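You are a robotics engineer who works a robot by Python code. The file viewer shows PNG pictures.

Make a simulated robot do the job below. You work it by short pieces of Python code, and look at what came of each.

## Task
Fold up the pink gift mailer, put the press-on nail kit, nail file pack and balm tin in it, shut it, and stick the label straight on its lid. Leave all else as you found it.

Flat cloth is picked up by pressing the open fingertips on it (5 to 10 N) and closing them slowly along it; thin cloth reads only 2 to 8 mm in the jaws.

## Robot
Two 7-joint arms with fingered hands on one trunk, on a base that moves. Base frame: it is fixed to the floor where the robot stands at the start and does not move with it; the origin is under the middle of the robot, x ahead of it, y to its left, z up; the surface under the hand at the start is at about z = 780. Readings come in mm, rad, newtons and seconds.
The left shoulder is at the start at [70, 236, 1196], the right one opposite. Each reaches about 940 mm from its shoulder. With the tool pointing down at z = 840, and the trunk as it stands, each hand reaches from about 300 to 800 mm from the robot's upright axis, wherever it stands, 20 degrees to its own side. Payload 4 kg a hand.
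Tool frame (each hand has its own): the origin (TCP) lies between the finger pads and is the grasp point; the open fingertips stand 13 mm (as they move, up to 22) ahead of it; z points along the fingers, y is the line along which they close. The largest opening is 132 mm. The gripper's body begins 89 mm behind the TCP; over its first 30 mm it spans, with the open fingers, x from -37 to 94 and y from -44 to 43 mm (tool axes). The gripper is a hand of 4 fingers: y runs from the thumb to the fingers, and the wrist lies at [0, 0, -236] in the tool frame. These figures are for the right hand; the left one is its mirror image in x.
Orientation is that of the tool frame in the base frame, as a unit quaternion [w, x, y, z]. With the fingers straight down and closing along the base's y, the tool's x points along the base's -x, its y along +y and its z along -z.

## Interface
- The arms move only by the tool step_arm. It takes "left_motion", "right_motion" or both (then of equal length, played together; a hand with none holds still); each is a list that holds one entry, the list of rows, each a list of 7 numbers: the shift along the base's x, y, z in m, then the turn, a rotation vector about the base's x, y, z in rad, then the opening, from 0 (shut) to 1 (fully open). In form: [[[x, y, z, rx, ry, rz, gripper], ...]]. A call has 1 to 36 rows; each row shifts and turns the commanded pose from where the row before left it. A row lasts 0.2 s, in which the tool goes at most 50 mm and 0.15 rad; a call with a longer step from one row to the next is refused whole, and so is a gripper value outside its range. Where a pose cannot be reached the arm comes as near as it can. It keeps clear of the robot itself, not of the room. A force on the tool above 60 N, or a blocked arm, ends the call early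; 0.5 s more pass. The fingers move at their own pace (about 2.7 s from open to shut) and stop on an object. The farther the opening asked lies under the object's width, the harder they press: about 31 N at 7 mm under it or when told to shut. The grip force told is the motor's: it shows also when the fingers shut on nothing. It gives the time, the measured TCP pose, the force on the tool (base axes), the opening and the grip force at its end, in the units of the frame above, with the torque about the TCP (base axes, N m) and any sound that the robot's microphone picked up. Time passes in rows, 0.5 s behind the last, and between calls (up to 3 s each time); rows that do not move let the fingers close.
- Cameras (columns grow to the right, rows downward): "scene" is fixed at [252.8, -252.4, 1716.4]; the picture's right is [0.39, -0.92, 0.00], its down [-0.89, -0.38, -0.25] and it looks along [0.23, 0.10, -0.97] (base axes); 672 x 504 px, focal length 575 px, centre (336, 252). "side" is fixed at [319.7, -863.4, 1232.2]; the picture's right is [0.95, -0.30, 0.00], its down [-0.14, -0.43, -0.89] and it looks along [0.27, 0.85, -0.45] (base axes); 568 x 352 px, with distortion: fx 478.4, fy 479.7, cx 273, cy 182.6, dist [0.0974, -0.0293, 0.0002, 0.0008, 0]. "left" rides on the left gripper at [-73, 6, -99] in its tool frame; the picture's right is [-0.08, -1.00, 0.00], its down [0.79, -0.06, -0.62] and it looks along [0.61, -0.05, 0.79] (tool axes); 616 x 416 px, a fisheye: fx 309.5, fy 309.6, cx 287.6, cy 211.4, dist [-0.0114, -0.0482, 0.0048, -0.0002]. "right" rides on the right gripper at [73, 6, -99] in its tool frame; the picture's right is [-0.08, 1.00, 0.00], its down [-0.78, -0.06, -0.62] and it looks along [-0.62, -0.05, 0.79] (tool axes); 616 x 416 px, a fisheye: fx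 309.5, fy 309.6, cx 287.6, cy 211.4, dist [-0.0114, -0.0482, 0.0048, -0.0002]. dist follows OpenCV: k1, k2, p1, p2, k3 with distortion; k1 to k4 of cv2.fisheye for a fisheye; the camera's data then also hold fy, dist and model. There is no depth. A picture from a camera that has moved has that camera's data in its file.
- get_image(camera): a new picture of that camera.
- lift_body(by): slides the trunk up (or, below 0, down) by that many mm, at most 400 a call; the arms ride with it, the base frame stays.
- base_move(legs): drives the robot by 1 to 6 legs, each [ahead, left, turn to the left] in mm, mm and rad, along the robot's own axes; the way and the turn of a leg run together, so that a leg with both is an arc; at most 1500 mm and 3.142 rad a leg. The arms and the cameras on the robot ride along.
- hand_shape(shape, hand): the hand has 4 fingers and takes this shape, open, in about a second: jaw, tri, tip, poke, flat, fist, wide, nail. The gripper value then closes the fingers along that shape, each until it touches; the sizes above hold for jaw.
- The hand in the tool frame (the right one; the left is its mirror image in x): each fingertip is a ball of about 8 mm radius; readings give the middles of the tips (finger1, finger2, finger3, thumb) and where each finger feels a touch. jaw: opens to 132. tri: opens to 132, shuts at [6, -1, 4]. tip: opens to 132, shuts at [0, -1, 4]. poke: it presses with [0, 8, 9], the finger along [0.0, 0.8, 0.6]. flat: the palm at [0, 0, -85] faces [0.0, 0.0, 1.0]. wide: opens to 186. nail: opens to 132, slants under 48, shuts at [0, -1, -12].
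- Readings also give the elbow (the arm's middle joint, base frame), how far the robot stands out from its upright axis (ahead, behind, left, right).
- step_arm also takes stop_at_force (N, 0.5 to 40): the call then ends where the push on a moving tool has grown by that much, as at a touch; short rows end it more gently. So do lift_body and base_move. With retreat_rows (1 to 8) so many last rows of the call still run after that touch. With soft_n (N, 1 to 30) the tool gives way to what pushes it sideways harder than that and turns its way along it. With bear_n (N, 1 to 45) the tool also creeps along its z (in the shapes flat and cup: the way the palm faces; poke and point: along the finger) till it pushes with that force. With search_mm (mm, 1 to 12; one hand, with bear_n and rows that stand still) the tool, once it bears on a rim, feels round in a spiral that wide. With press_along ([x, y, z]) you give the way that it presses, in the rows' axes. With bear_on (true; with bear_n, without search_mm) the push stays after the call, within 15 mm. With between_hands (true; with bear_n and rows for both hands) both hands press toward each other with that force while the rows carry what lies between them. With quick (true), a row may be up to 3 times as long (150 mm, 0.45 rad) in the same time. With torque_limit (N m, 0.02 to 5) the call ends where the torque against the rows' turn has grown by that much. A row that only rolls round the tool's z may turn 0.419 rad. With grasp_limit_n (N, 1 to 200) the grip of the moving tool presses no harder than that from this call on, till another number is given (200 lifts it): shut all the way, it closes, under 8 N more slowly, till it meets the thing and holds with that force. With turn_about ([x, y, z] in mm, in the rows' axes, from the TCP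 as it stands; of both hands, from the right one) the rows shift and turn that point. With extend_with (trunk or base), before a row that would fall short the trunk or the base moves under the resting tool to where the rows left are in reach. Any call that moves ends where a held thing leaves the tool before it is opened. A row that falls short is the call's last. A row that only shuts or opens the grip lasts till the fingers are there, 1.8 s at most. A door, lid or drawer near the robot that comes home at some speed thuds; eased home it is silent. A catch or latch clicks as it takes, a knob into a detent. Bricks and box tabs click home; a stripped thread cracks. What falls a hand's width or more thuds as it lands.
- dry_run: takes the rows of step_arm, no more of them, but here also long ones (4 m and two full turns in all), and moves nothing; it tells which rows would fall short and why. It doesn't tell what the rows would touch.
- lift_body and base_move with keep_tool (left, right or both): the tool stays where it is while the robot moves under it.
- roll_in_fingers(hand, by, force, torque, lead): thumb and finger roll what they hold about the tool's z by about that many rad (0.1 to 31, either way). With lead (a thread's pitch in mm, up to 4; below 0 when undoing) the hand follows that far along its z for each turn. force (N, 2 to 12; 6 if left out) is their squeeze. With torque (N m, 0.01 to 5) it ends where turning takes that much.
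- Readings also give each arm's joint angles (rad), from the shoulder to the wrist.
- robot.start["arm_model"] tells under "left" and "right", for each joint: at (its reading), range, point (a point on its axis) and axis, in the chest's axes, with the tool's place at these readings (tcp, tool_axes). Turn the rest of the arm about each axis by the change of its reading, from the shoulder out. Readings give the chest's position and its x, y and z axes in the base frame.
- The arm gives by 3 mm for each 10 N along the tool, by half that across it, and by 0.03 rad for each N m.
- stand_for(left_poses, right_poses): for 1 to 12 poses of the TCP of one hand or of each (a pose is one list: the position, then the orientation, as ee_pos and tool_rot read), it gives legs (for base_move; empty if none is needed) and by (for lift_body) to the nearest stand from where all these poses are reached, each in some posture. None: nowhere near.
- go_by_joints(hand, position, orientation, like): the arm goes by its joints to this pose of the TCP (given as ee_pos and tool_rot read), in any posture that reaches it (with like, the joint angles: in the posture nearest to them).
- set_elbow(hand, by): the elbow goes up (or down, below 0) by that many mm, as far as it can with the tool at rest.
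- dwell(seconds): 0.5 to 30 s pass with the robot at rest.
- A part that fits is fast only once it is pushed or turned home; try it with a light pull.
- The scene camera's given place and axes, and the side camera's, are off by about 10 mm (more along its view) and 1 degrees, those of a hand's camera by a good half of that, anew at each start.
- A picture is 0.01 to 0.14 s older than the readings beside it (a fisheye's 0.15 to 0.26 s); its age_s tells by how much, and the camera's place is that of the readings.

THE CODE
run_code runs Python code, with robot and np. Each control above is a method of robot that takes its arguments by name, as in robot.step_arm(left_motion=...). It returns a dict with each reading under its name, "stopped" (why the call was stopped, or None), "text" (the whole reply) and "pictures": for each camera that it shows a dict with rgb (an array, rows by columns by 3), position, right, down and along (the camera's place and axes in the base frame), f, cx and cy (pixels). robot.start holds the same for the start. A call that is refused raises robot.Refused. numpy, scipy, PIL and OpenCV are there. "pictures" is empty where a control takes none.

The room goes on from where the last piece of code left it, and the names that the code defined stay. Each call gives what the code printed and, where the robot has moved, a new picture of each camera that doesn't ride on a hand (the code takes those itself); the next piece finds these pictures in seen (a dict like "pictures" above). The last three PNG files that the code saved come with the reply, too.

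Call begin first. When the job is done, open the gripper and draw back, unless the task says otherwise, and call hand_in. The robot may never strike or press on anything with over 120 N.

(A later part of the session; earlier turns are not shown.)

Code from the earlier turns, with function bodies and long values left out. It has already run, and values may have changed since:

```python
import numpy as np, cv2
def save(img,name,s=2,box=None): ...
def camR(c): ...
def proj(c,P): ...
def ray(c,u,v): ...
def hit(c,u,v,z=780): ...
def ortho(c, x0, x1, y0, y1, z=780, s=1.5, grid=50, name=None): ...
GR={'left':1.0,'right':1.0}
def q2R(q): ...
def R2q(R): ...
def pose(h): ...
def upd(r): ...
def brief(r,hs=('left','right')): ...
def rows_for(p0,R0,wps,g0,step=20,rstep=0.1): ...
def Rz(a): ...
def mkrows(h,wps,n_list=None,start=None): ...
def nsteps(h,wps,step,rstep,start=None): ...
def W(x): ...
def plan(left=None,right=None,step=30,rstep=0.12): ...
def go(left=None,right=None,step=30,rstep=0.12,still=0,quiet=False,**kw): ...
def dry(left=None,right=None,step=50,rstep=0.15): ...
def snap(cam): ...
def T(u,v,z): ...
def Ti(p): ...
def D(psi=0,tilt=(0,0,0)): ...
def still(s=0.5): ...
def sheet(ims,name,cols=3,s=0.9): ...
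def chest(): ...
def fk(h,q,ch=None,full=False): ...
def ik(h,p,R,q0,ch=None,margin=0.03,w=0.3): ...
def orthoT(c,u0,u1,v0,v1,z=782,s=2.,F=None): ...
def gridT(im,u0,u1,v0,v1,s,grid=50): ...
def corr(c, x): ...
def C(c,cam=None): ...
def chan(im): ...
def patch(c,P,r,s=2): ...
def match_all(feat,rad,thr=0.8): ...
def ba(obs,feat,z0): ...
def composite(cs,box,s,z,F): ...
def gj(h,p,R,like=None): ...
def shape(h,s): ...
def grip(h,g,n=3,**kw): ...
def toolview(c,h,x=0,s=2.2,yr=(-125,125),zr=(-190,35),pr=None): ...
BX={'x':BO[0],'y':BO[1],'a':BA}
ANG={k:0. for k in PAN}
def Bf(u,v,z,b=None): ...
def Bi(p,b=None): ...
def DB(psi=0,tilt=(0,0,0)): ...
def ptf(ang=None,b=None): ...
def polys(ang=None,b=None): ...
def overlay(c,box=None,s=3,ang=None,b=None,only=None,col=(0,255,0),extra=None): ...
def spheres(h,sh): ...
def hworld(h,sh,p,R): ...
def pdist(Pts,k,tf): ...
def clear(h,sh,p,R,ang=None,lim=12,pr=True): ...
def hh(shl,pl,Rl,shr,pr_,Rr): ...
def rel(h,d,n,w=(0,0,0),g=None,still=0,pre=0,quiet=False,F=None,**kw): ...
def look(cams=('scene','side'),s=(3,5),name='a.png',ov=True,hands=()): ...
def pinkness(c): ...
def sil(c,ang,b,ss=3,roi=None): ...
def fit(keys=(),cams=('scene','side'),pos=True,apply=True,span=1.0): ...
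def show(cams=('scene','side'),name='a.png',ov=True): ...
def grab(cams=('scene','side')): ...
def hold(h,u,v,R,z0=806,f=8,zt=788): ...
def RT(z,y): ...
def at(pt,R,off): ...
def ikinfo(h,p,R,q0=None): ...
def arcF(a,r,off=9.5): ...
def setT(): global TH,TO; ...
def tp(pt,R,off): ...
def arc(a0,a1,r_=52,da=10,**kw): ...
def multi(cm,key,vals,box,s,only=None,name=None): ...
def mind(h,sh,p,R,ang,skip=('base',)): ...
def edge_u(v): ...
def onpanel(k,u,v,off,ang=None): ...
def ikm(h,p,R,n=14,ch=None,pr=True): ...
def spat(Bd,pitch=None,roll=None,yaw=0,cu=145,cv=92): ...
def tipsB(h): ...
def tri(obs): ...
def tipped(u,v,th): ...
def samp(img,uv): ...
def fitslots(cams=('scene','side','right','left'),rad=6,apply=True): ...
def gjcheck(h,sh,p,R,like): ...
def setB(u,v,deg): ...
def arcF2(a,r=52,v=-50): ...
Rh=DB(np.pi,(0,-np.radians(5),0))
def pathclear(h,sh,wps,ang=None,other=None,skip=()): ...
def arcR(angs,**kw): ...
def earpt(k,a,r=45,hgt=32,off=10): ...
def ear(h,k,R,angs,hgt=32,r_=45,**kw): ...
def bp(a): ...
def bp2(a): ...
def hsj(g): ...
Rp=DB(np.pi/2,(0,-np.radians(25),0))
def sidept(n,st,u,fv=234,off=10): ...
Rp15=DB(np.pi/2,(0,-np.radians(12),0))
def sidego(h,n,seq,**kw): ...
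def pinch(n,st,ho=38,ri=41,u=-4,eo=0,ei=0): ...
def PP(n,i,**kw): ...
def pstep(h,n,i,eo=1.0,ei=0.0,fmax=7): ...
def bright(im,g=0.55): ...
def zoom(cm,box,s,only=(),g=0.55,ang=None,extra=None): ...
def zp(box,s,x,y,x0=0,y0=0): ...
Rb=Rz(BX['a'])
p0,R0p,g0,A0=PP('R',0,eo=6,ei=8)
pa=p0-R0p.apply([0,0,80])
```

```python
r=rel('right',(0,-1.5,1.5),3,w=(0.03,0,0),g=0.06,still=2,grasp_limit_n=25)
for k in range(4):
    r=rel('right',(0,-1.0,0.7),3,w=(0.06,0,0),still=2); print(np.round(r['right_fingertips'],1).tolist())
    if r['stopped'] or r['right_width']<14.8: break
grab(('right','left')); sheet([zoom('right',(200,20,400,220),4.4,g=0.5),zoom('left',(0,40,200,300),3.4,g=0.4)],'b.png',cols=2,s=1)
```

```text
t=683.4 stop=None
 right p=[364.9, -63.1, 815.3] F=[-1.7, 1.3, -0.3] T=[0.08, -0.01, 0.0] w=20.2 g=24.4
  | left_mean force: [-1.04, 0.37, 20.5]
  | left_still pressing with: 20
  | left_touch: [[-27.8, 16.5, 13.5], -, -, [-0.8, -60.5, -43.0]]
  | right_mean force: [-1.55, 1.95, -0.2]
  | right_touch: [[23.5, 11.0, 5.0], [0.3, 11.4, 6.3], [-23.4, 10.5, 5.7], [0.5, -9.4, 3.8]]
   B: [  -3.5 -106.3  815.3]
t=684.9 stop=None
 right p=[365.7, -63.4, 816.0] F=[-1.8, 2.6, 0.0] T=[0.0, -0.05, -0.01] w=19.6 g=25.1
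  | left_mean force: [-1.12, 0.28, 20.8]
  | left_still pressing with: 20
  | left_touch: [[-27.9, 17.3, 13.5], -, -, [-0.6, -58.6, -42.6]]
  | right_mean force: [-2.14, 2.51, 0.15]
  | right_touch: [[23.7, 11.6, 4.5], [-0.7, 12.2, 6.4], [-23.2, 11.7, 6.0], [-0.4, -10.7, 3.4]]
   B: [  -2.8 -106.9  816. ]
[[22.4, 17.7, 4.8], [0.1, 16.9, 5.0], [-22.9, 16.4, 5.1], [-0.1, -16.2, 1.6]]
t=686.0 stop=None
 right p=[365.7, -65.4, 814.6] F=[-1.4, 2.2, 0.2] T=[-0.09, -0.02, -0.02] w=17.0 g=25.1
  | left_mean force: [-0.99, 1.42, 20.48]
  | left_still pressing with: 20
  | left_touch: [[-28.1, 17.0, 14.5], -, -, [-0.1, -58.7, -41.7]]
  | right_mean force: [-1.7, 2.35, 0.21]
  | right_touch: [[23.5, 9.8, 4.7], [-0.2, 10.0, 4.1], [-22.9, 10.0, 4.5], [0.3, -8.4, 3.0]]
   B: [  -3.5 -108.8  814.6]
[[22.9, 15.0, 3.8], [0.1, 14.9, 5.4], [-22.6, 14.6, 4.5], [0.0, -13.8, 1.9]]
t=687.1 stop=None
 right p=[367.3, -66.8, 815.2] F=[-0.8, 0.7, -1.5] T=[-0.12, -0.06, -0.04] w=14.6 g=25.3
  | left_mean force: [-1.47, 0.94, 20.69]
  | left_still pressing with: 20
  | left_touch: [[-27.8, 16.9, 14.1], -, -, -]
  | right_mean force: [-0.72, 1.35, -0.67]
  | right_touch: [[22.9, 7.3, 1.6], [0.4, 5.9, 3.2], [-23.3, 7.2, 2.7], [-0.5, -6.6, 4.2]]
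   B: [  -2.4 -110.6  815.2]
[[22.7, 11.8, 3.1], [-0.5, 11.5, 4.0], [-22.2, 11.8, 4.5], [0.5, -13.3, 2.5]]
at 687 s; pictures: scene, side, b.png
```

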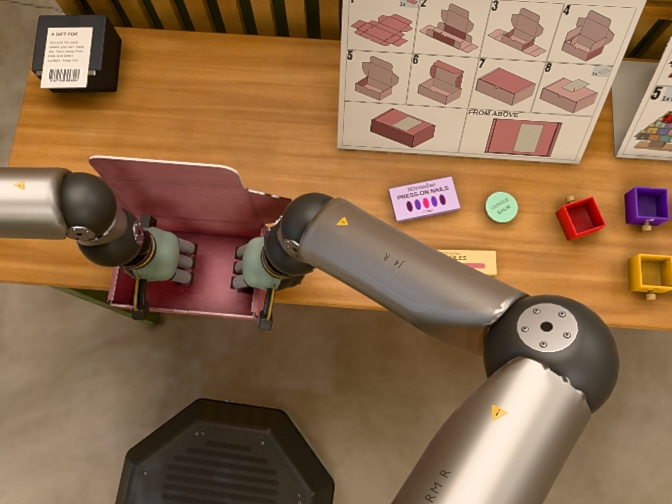

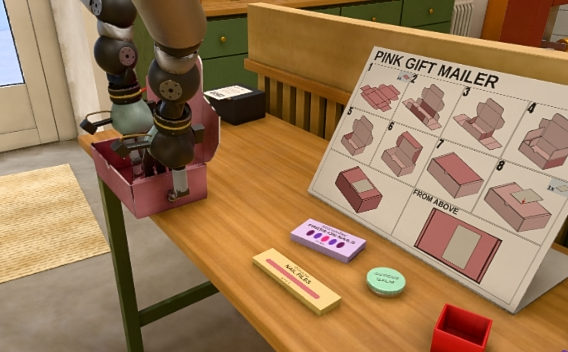

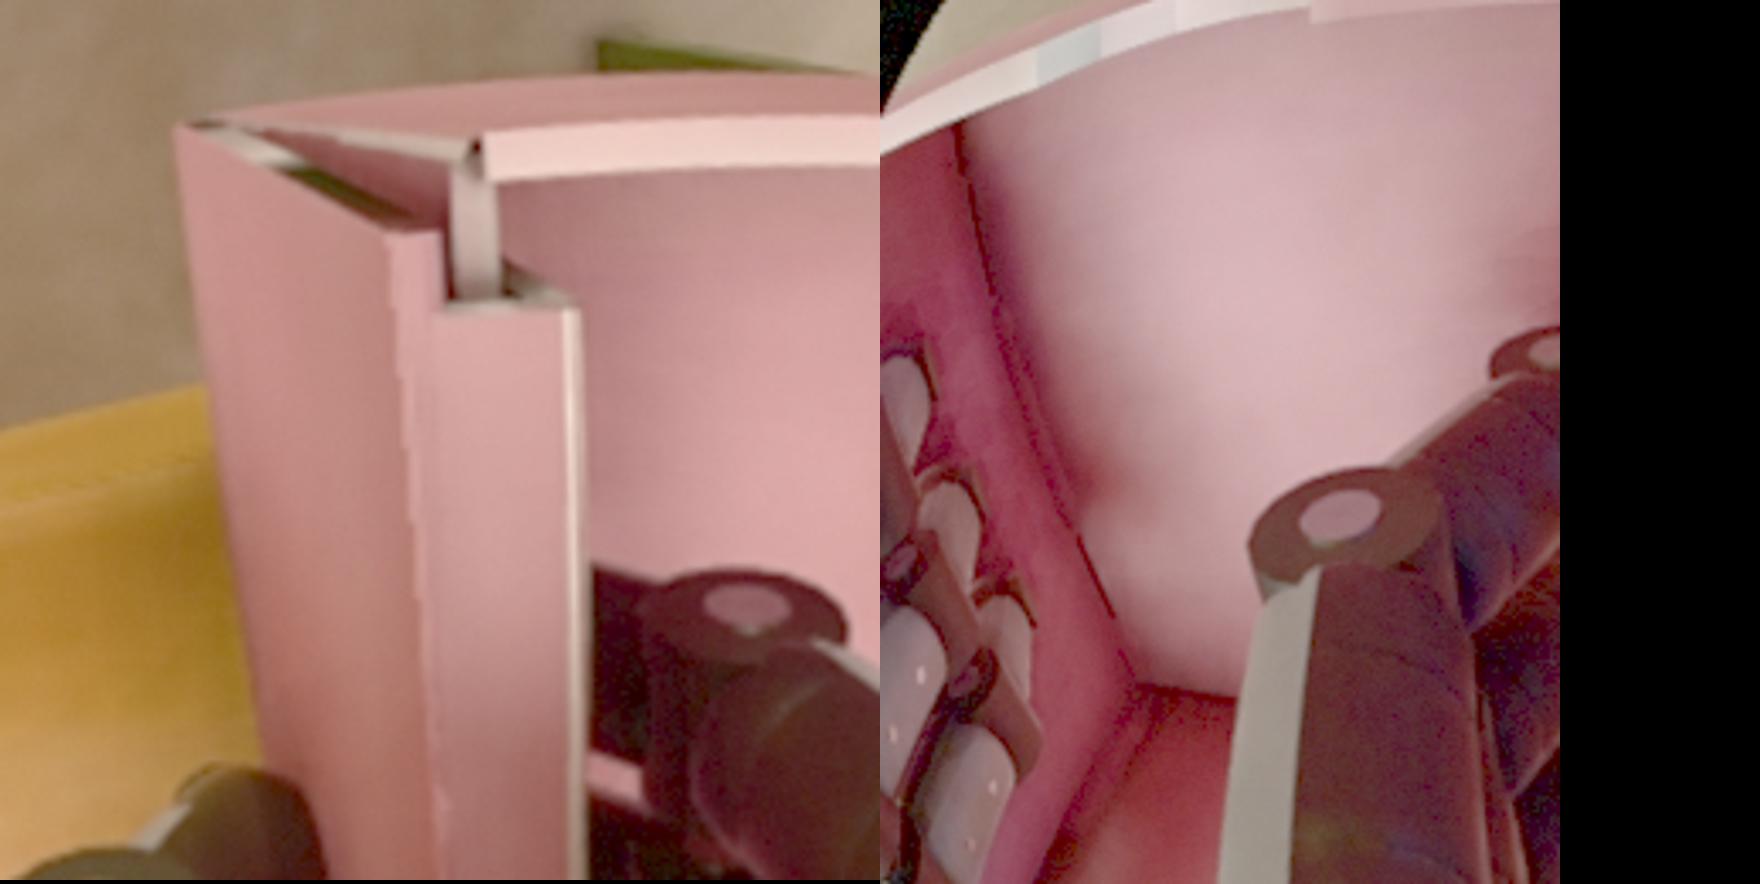

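```python
r=rel('right',(0,-0.5,0),3,g=0.0,still=4,grasp_limit_n=30)
for k in range(3):
    r=rel('right',(0,0,-0.7),3,w=(-0.06,0,0),still=2)
    if r['stopped']: break
r=still(2)
grab(('left',)); a1=zoom('left',(0,40,200,300),3.4,g=0.4)
for g in (0.085,0.125,0.17):
    r=grip('right',g,3); brief(r,('right',))
grab(('right','left')); sheet([a1,zoom('left',(0,40,200,300),3.4,g=0.4),zoom('right',(200,20,400,220),3,g=0.5)],'b.png',cols=3,s=1)
```

```text
t=689.2 stop=None
 right p=[367.7, -66.8, 815.3] F=[1.5, -1.2, -0.2] T=[-0.1, -0.04, -0.04] w=11.5 g=29.6
  | left_mean force: [-1.3, 1.33, 20.65]
  | left_still pressing with: 20
  | left_touch: [[-28.2, 16.7, 13.1], -, -, -]
  | right_mean force: [1.85, -2.03, -0.2]
  | right_touch: [[23.3, 3.4, 1.7], [-0.1, 3.5, 1.8], [-23.2, 4.5, 1.6], [0.1, -6.9, 4.4]]
   B: [  -2.  -110.7  815.3]
t=690.8 stop=None
 right p=[367.4, -66.7, 815.6] F=[0.5, 0.3, -2.2] T=[-0.03, 0.01, -0.09] w=11.3 g=30.0
  | left_mean force: [-0.58, 1.21, 21.09]
  | left_still pressing with: 20
  | left_touch: [[-27.4, 17.0, 14.3], -, -, -]
  | right_mean force: [0.12, -0.68, -0.44]
  | right_touch: [[23.3, 4.1, 2.4], [0.4, 3.8, 2.5], [-23.1, 3.5, 2.2], [-0.4, -6.2, 2.9]]
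   B: [  -2.2 -110.5  815.6]
t=691.9 stop=None
 right p=[367.4, -66.7, 815.8] F=[-1.0, 2.1, -2.4] T=[0.02, 0.0, 0.01] w=10.8 g=30.0
  | left_mean force: [-0.84, 0.61, 21.45]
  | left_still pressing with: 20
  | left_touch: [[-28.0, 16.7, 13.3], -, -, [0.1, -60.1, -42.4]]
  | right_mean force: [-0.46, 1.73, -1.71]
  | right_touch: [[23.0, 3.9, 2.0], [0.3, 4.8, 3.3], [-23.7, 3.6, 2.7], [0.5, -5.1, 3.1]]
   B: [  -2.2 -110.5  815.8]
t=693.0 stop=None
 right p=[367.4, -66.6, 815.7] F=[-0.4, 3.5, -0.9] T=[0.02, 0.02, -0.01] w=10.7 g=29.4
  | left_mean force: [-0.91, 0.56, 21.44]
  | left_still pressing with: 20
  | left_touch: [[-27.7, 17.5, 14.4], -, -, [0.9, -59.3, -42.9]]
  | right_mean force: [-1.49, 2.86, -0.07]
  | right_touch: [[22.9, 4.3, 3.1], [-0.3, 3.5, 2.5], [-22.6, 4.9, 3.0], [-0.2, -6.9, 3.3]]
   B: [  -2.2 -110.4  815.7]
t=696.1 stop=None
 right p=[366.5, -66.9, 817.4] F=[-0.2, 2.1, -2.0] T=[-0.01, -0.03, -0.03] w=12.2 g=0.0
  | left_mean force: [-0.52, 0.54, 20.88]
  | left_still pressing with: 20
  | left_touch: [[-28.0, 16.7, 14.3], -, -, [0.1, -59.8, -43.5]]
  | right_mean force: [-0.94, 2.36, -2.77]
  | right_touch: [[23.0, 4.8, 2.9], [0.0, 4.7, 3.2], [-23.4, 5.4, 2.8], [0.8, -4.1, 3.9]]
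t=698.0 stop=None
 right p=[367.0, -67.6, 815.2] F=[-0.4, 1.4, 0.3] T=[0.0, 0.0, 0.0] w=16.3 g=0.0
  | left_mean force: [-0.64, 0.81, 20.71]
  | left_still pressing with: 20
  | left_touch: [[-28.0, 17.7, 14.6], -, -, [-0.3, -59.3, -42.4]]
  | right_mean force: [-0.48, 1.15, -0.59]
  | right_touch: [[22.8, 4.8, 3.0], -, -, -]
  | heard: click, click
t=699.0 stop=None
 right p=[367.1, -68.0, 815.0] F=[-0.2, 0.2, 0.7] T=[0.02, 0.03, -0.01] w=21.8 g=0.1
  | left_mean force: [-0.59, 0.94, 20.52]
  | left_still pressing with: 20
  | left_touch: [[-27.8, 17.6, 14.1], -, -, [0.4, -60.1, -42.5]]
  | right_mean force: [0.16, 0.22, 0.13]
  | heard: click, click
at 699 s; pictures: scene, side
```

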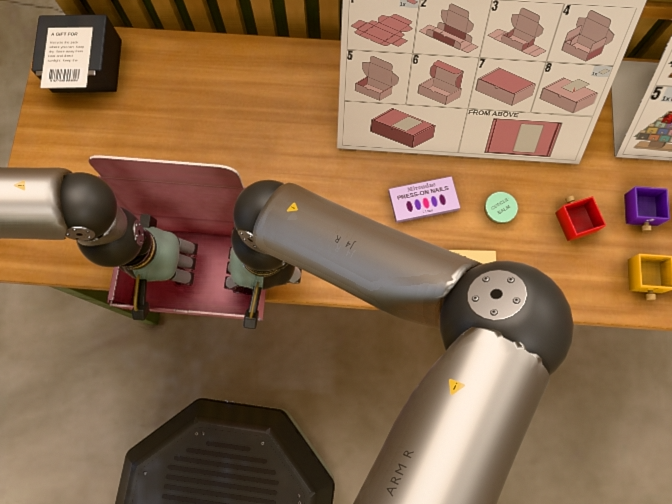

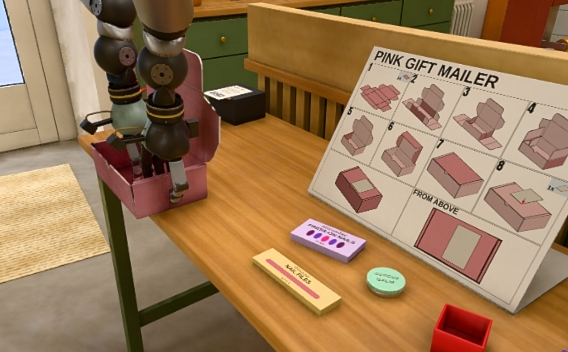

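```python
ANG.update(OR=90,SR=90,IR=90)
sheet([a1,zoom('left',(0,40,200,300),3.4,g=0.4)],'c.png',cols=2,s=1)
sheet([zoom('left',(10,70,80,150),11,g=0.4),zoom('right',(200,20,400,220),4.4,g=0.5)],'d.png',cols=2,s=1)
```

```text
at 699 s; pictures: c.png, d.png
```

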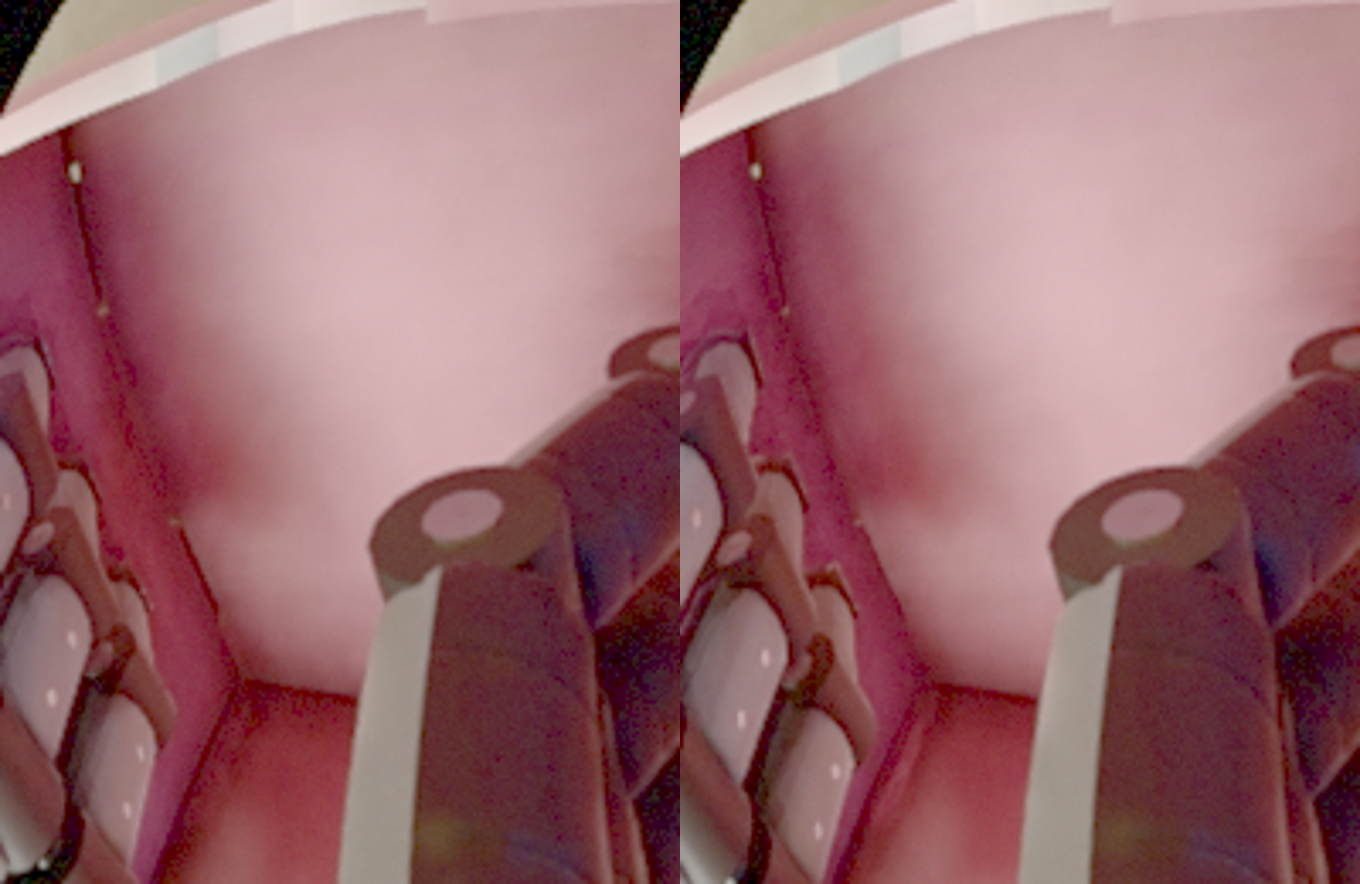

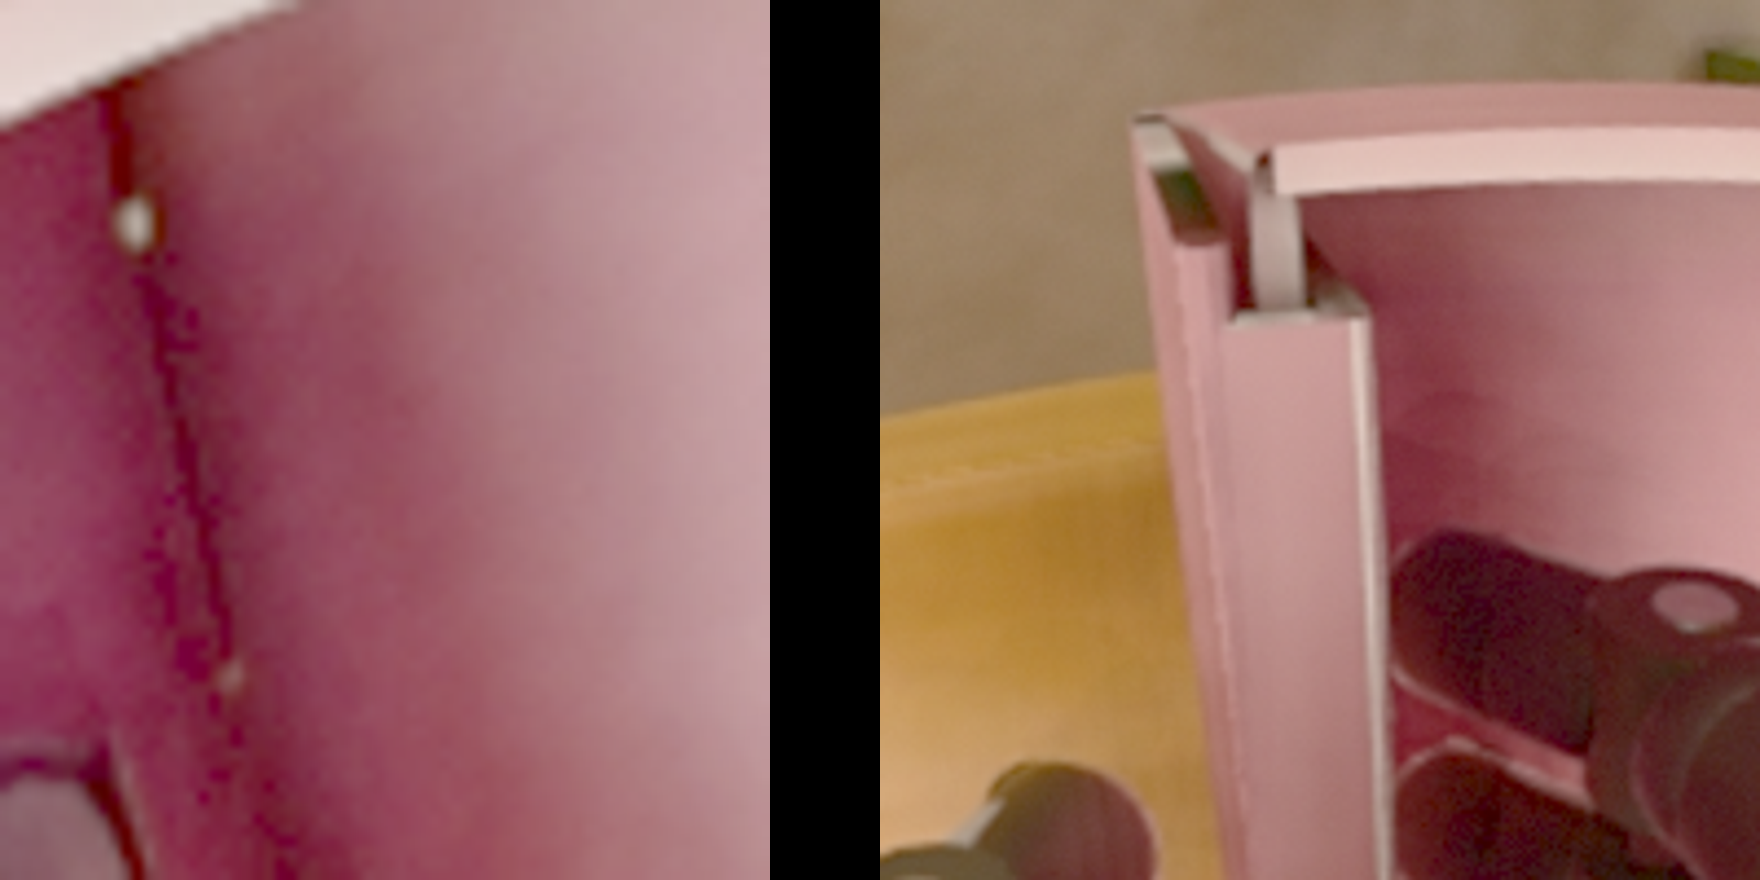

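```python
r=rel('left',(0,-4,25),4); r=rel('left',(-15,-6,90),4)
print(tipsB('right'))
r=grip('right',0.03,4,grasp_limit_n=10); brief(r,('right',))
pb=Bi(pose('right')[0])
pL=Bf(-40,200,960)
r=go(left=[(Bf(-30,120,940),Rh),(pL,Rh)])
r=rel('right',(75,0,0),15,stop_at_force=8)
d=Bi(pose('right')[0])-pb; print(d)
q=Bf(d[0],d[1],0); BX['x'],BX['y']=q[0],q[1]
grab(('scene','side','right','left')); show(('scene','side','right','left'))
```

```text
t=700.2 stop=None
 left p=[328.3, 81.6, 815.6] F=[-0.4, 0.5, -0.3] T=[0.02, 0.02, -0.01] w=19.4 g=0.0
   B: [  6.2  42.6 815.6]
t=701.6 stop=None
 left p=[316.4, 69.6, 903.7] F=[0.1, 0.9, 0.3] T=[0.0, -0.02, 0.03] w=19.2 g=0.0
   B: [ -8.8  34.9 903.7]
[[ -25.7  -91.7  812.2]
 [  -3.2  -91.9  812.4]
 [  20.9  -92.5  812.1]
 [  -2.6 -131.3  808.8]]
t=703.4 stop=None
 right p=[367.2, -67.9, 814.6] F=[0.0, -0.4, 0.1] T=[-0.01, 0.01, 0.0] w=8.2 g=10.0
  | left_mean force: [-0.04, 0.08, -0.11]
  | right_mean force: [-0.13, 0.2, 0.17]
  | right_touch: [[22.8, 4.2, 4.5], [-0.2, 4.2, 3.6], [-23.2, 4.0, 3.2], [0.7, -5.6, 3.5]]
t=705.4 stop=None
 left p=[235.0, 219.3, 961.4] F=[1.1, -0.2, 0.4] T=[0.0, 0.0, 0.0] w=19.2 g=0.0
  | right_touch: [[23.0, 3.9, 3.5], [0.1, 4.7, 4.0], [-22.7, 3.8, 3.9], [-0.2, -5.5, 4.0]]
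t=709.5 stop=None
 right p=[438.7, -47.1, 816.9] F=[0.8, 0.3, -0.3] T=[-0.05, -0.01, 0.06] w=8.2 g=10.5
  | right_touch: [[23.3, 3.8, 4.8], [0.7, 4.6, 2.9], [-22.8, 4.3, 3.6], [0.3, -5.5, 3.9]]
   B: [  71.6 -113.8  816.9]
[74.43142244 -2.20303281  2.3       ]
at 710 s; pictures: scene, side, a.png
```

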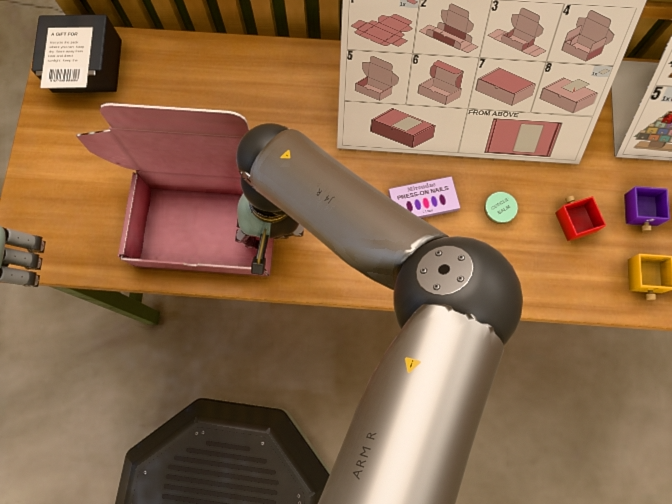

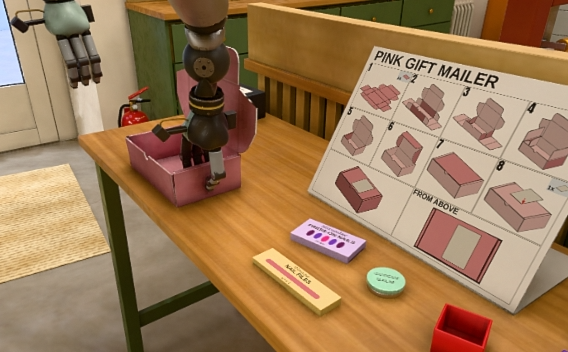

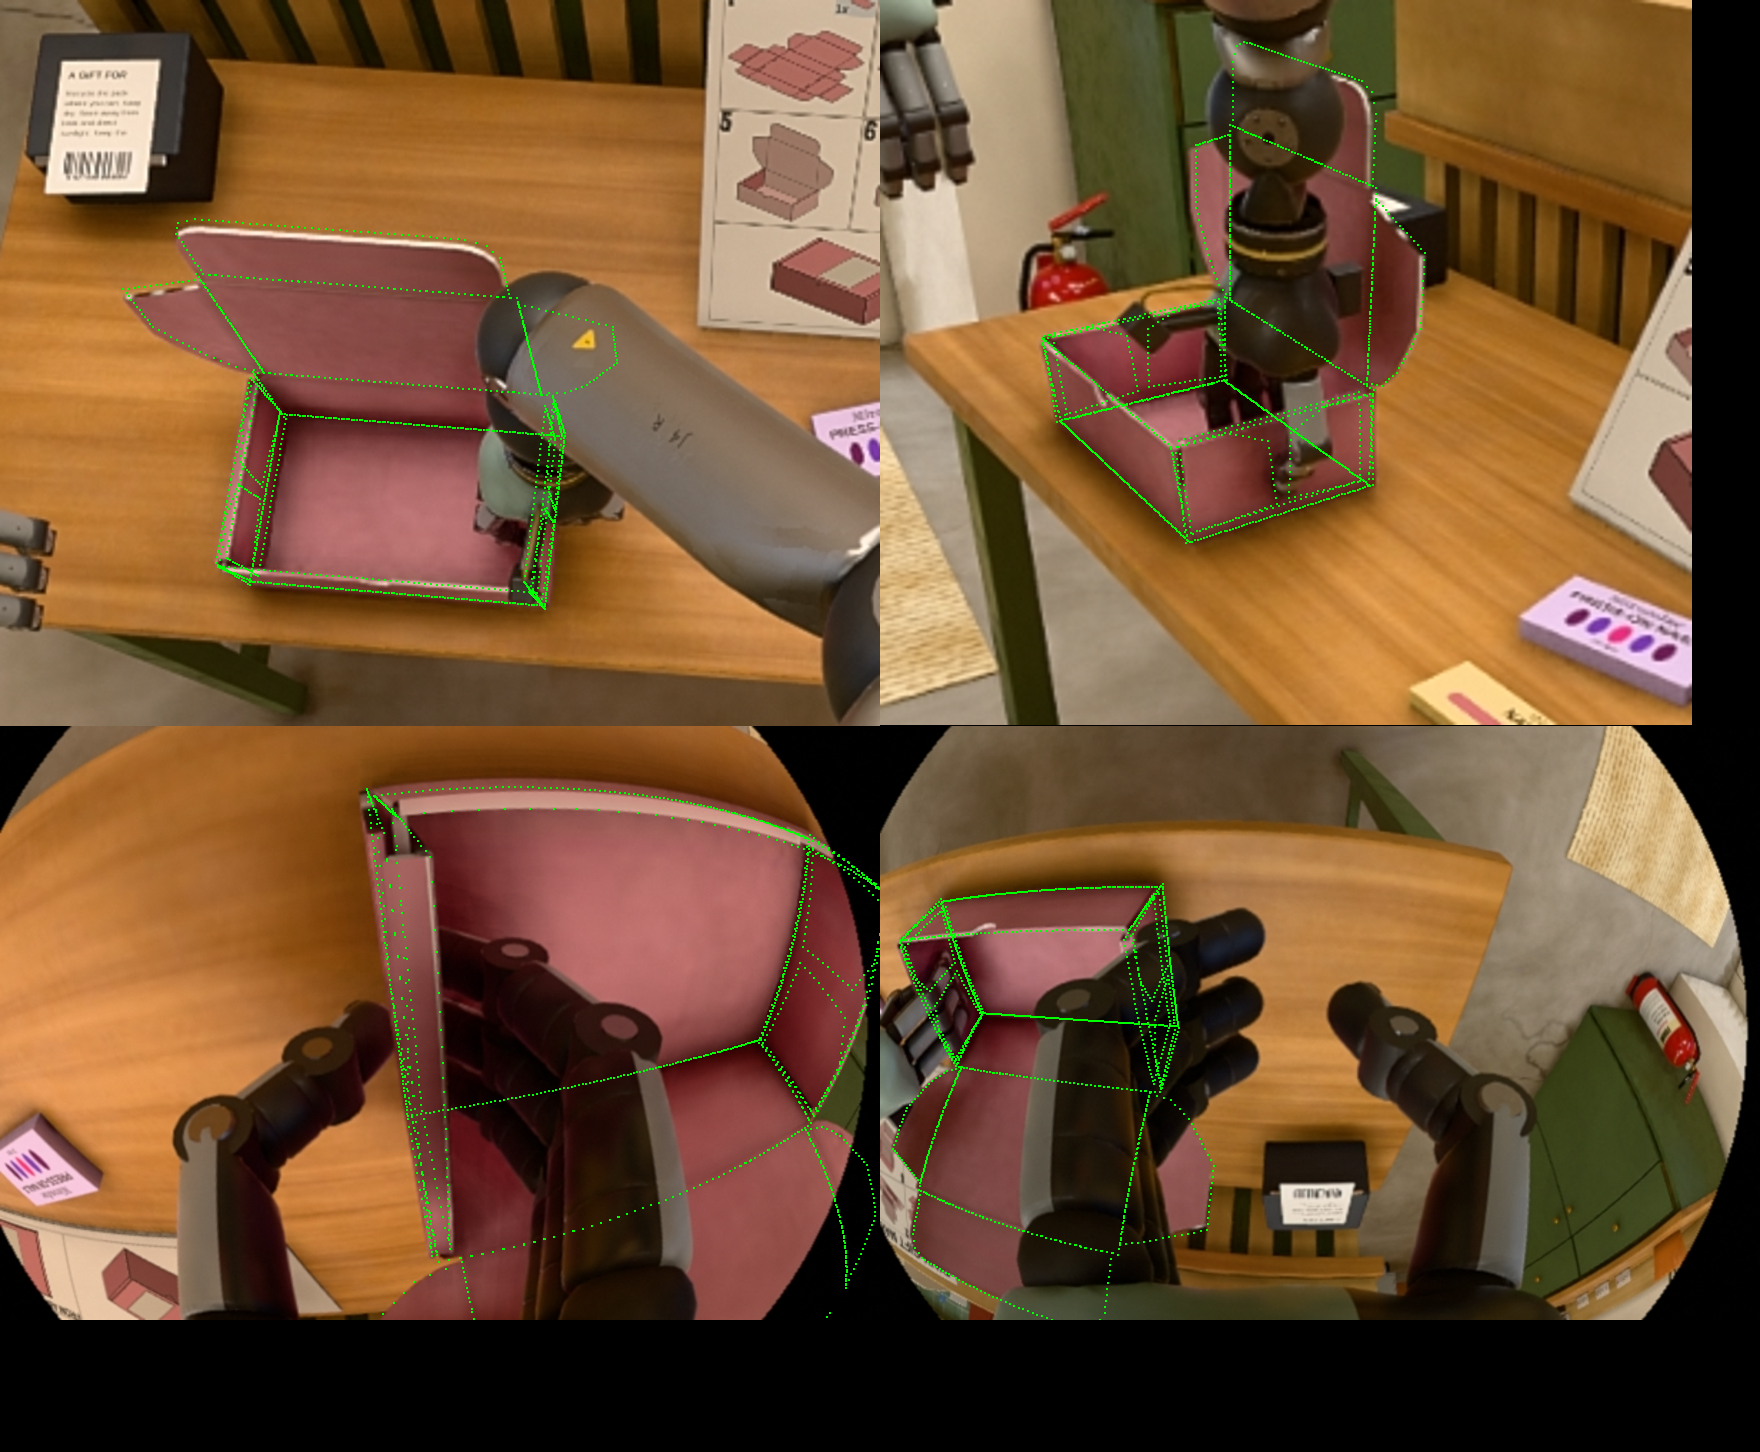

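```python
r=rel('right',(0,0,-2),2,quiet=True)
r=grip('right',0.2,3,grasp_limit_n=200); r=rel('right',(0,0,75),5)
r=go(left=[(Bf(-5,130,900),DB(np.pi),0.1)],right=[(Bf(-5,-123,885),DB(0),0.1)])
grab(('scene','side','right','left')); fit(('F','B'),cams=('scene','side','left','right'),span=0.5)
show(('scene','side','right','left')); print(tipsB('left'),tipsB('right'))
```

```text
t=713.6 stop=None
 right p=[439.5, -44.6, 888.7] F=[-0.5, 0.1, 0.4] T=[0.01, 0.02, 0.01] w=26.5 g=0.0
   B: [  -1.3 -109.5  888.7]
t=715.5 stop=None
 left p=[364.8, 179.9, 898.4] F=[0.1, 0.3, -0.3] T=[0.05, -0.01, -0.03] w=12.3 g=0.2
 right p=[439.5, -58.9, 885.2] F=[0.3, -0.7, 0.3] T=[0.04, 0.02, 0.0] w=13.2 g=0.1
fit d [ 0.5 -0.4  0.2 -1.4  1.1] {'F': np.float64(84.6), 'B': np.float64(85.9)} pose in B0 [-25.5  29.7] 2.35
[[-26.5 112.3 894. ]
 [ -2.8 112.4 893.4]
 [ 19.9 112.5 893.9]
 [ -2.8 144.2 894. ]] [[ -29.5 -107.4  880. ]
 [  -6.  -107.4  880.9]
 [  16.9 -107.3  880.4]
 [  -5.9 -139.2  882.8]]
at 716 s; pictures: scene, side, a.png
```

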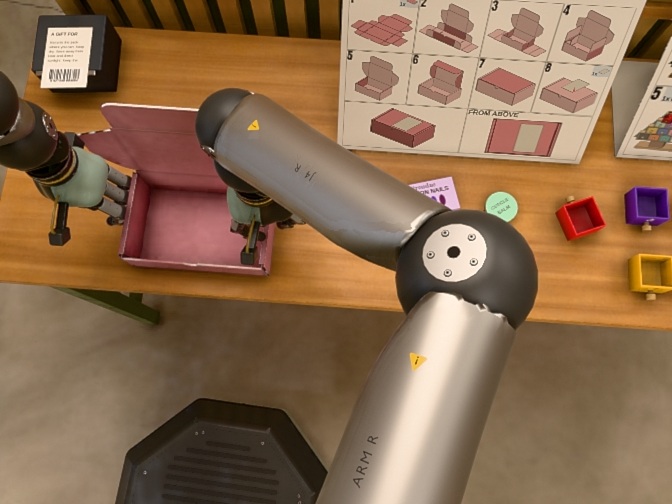

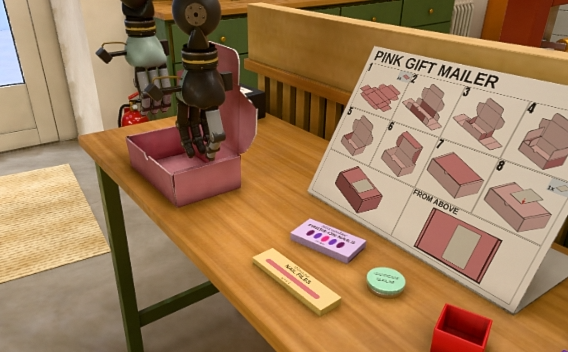

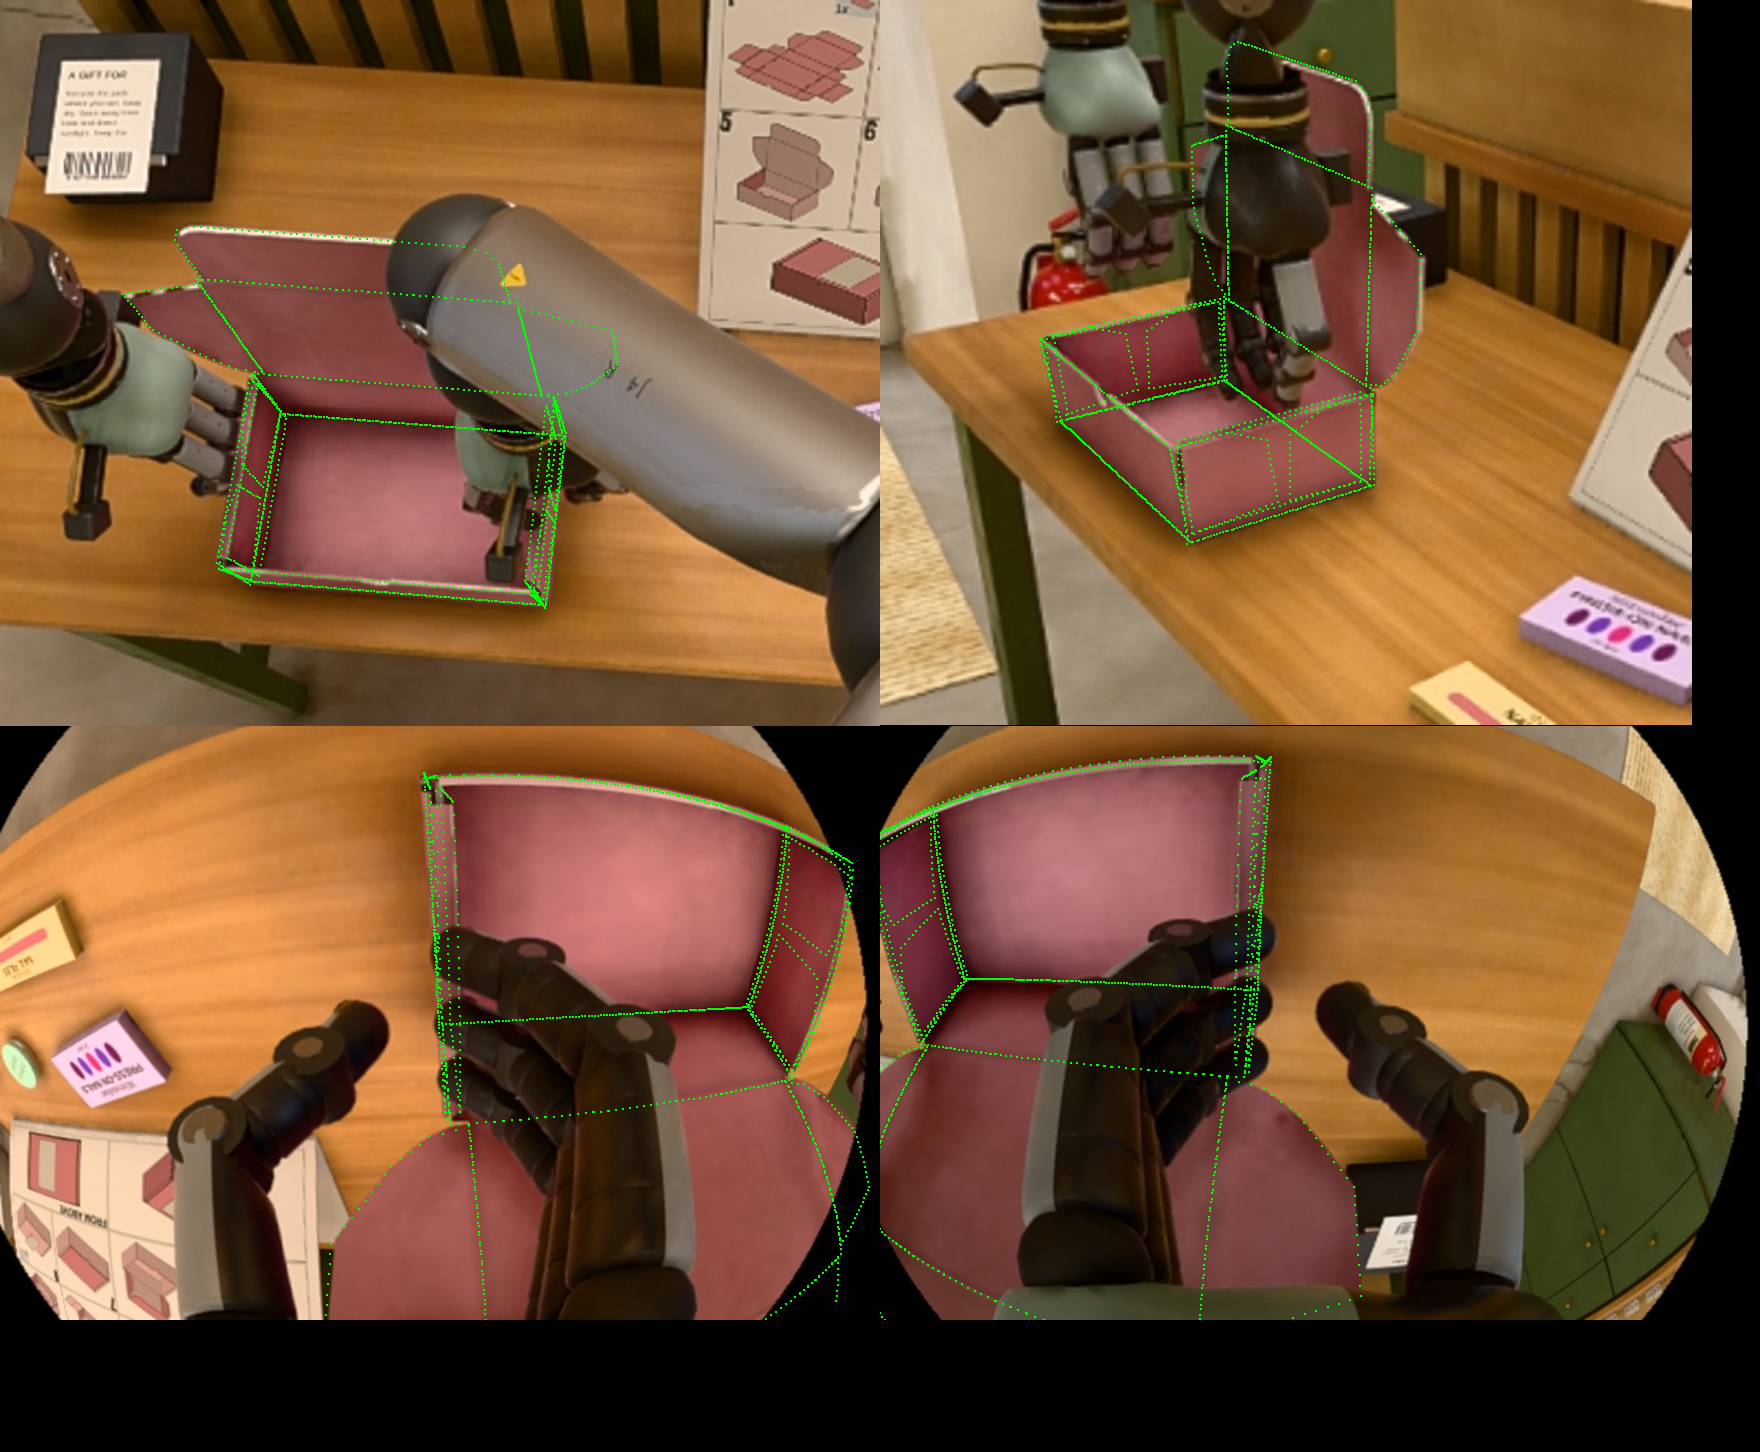

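```python
r=rel('left',(0,-3.4,-29),4,quiet=True); r=rel('right',(0,-1.5,-16),3,quiet=True)
for h in ('left','right'):
    r=rel(h,(0,0,-10),14,stop_at_force=8); print(tipsB(h))
    r=still(0.6); brief(r,(h,))
    r=rel(h,(0,0,25),4)
```

```text
t=721.5 stop=None
 left p=[365.2, 178.1, 864.0] F=[1.1, 1.0, 6.2] T=[-0.08, -0.08, -0.01] w=13.0 g=0.0
  | left_touch: [[-23.6, 14.2, 13.0], [-1.0, 14.1, 12.6], [21.7, 13.9, 12.8], -]
   B: [ -3.6 125.8 864. ]
[[-26.3 112.6 858.6]
 [ -3.5 112.9 859.9]
 [ 19.9 112.5 859. ]
 [ -3.  142.3 859.5]]
t=722.1 stop=None
 left p=[365.1, 178.4, 864.1] F=[-0.3, 1.7, 7.1] T=[-0.08, 0.01, 0.02] w=13.1 g=0.0
  | left_mean force: [0.4, 1.71, 7.27]
  | left_touch: [[-23.5, 15.1, 12.7], [-1.5, 15.5, 13.0], [22.7, 15.6, 12.9], -]
  | right_mean force: [0.12, -0.22, 0.08]
t=723.4 stop=None
 left p=[363.5, 178.1, 885.4] F=[-0.3, -0.5, 0.0] T=[-0.03, -0.01, 0.03] w=12.6 g=0.1
   B: [ -5.2 126.3 885.4]
t=726.3 stop=stopped in row 12 (right hand): the force on the tool changed by as much as was asked; the commanded pose now lies on the row's line, as far along as the tool got
 right p=[440.3, -60.7, 865.5] F=[-0.3, -0.8, 3.2] T=[0.01, -0.01, 0.0] w=12.5 g=0.0
  | right_touch: [-, [-0.4, 13.3, 14.5], [-22.5, 13.1, 15.2], -]
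  | stopped in row 12 (right hand): the force on the tool changed by as much as was asked; the commanded pose now lies on the row's line, as far along as the tool got
   B: [  -6.  -124.5  865.5]
[[ -29.3 -109.4  860.3]
 [  -5.8 -109.3  861.3]
 [  17.1 -109.2  860.7]
 [  -5.6 -141.1  863. ]]
t=726.9 stop=None
 right p=[440.2, -60.5, 865.4] F=[-1.1, -0.2, 2.7] T=[0.05, 0.03, 0.03] w=12.5 g=0.1
  | left_mean force: [0.06, 0.1, -0.11]
  | right_mean force: [-0.04, -0.06, 2.57]
  | right_touch: [[23.0, 12.9, 14.9], [-1.1, 13.0, 14.5], [-22.3, 12.8, 15.1], -]
t=728.1 stop=None
 right p=[440.9, -60.2, 890.8] F=[0.0, 0.4, -0.5] T=[-0.01, 0.03, 0.02] w=12.6 g=0.1
   B: [  -5.3 -124.2  890.8]
at 728 s; pictures: scene, side
```

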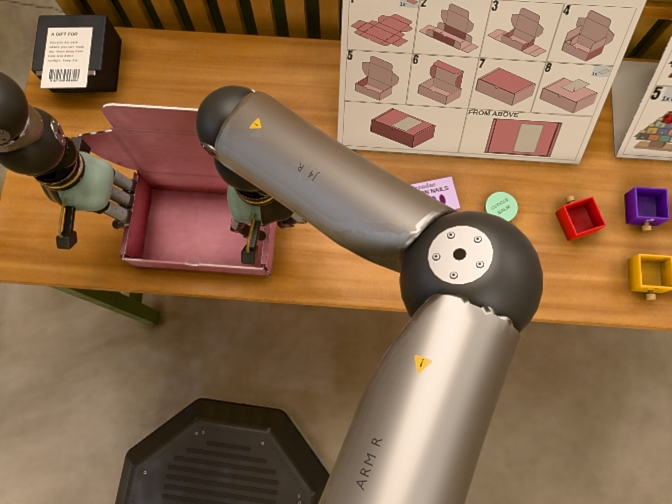

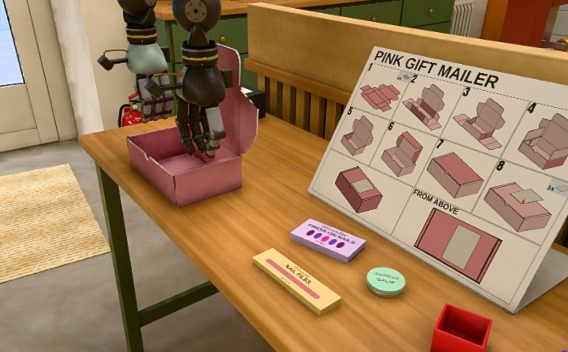

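```python
r=go(left=[(Bf(-30,140,930),DB(np.pi)),(Bf(-70,220,960),DB(np.pi))],right=[(Bf(-30,-130,930),DB(0)),(Bf(-140,-300,960),DB(0),1.0)])
grab(('scene','side','right'))
sheet([zoom('scene',(370,160,540,300),5.5,g=1),zoom('side',(240,200,430,330),4.6,g=1)],'a.png',cols=2,s=1)
save(zoom('right',None,2,g=0.9),'b.png',1)
```

```text
t=731.1 stop=None
 left p=[272.9, 244.8, 962.3] F=[-0.2, -0.6, 1.1] T=[0.02, 0.01, -0.03] w=12.5 g=0.1
 right p=[365.4, -271.3, 959.6] F=[-0.7, 0.0, 0.4] T=[0.0, -0.01, 0.0] w=131.9 g=0.0
at 731 s; pictures: scene, side, a.png, b.png
```

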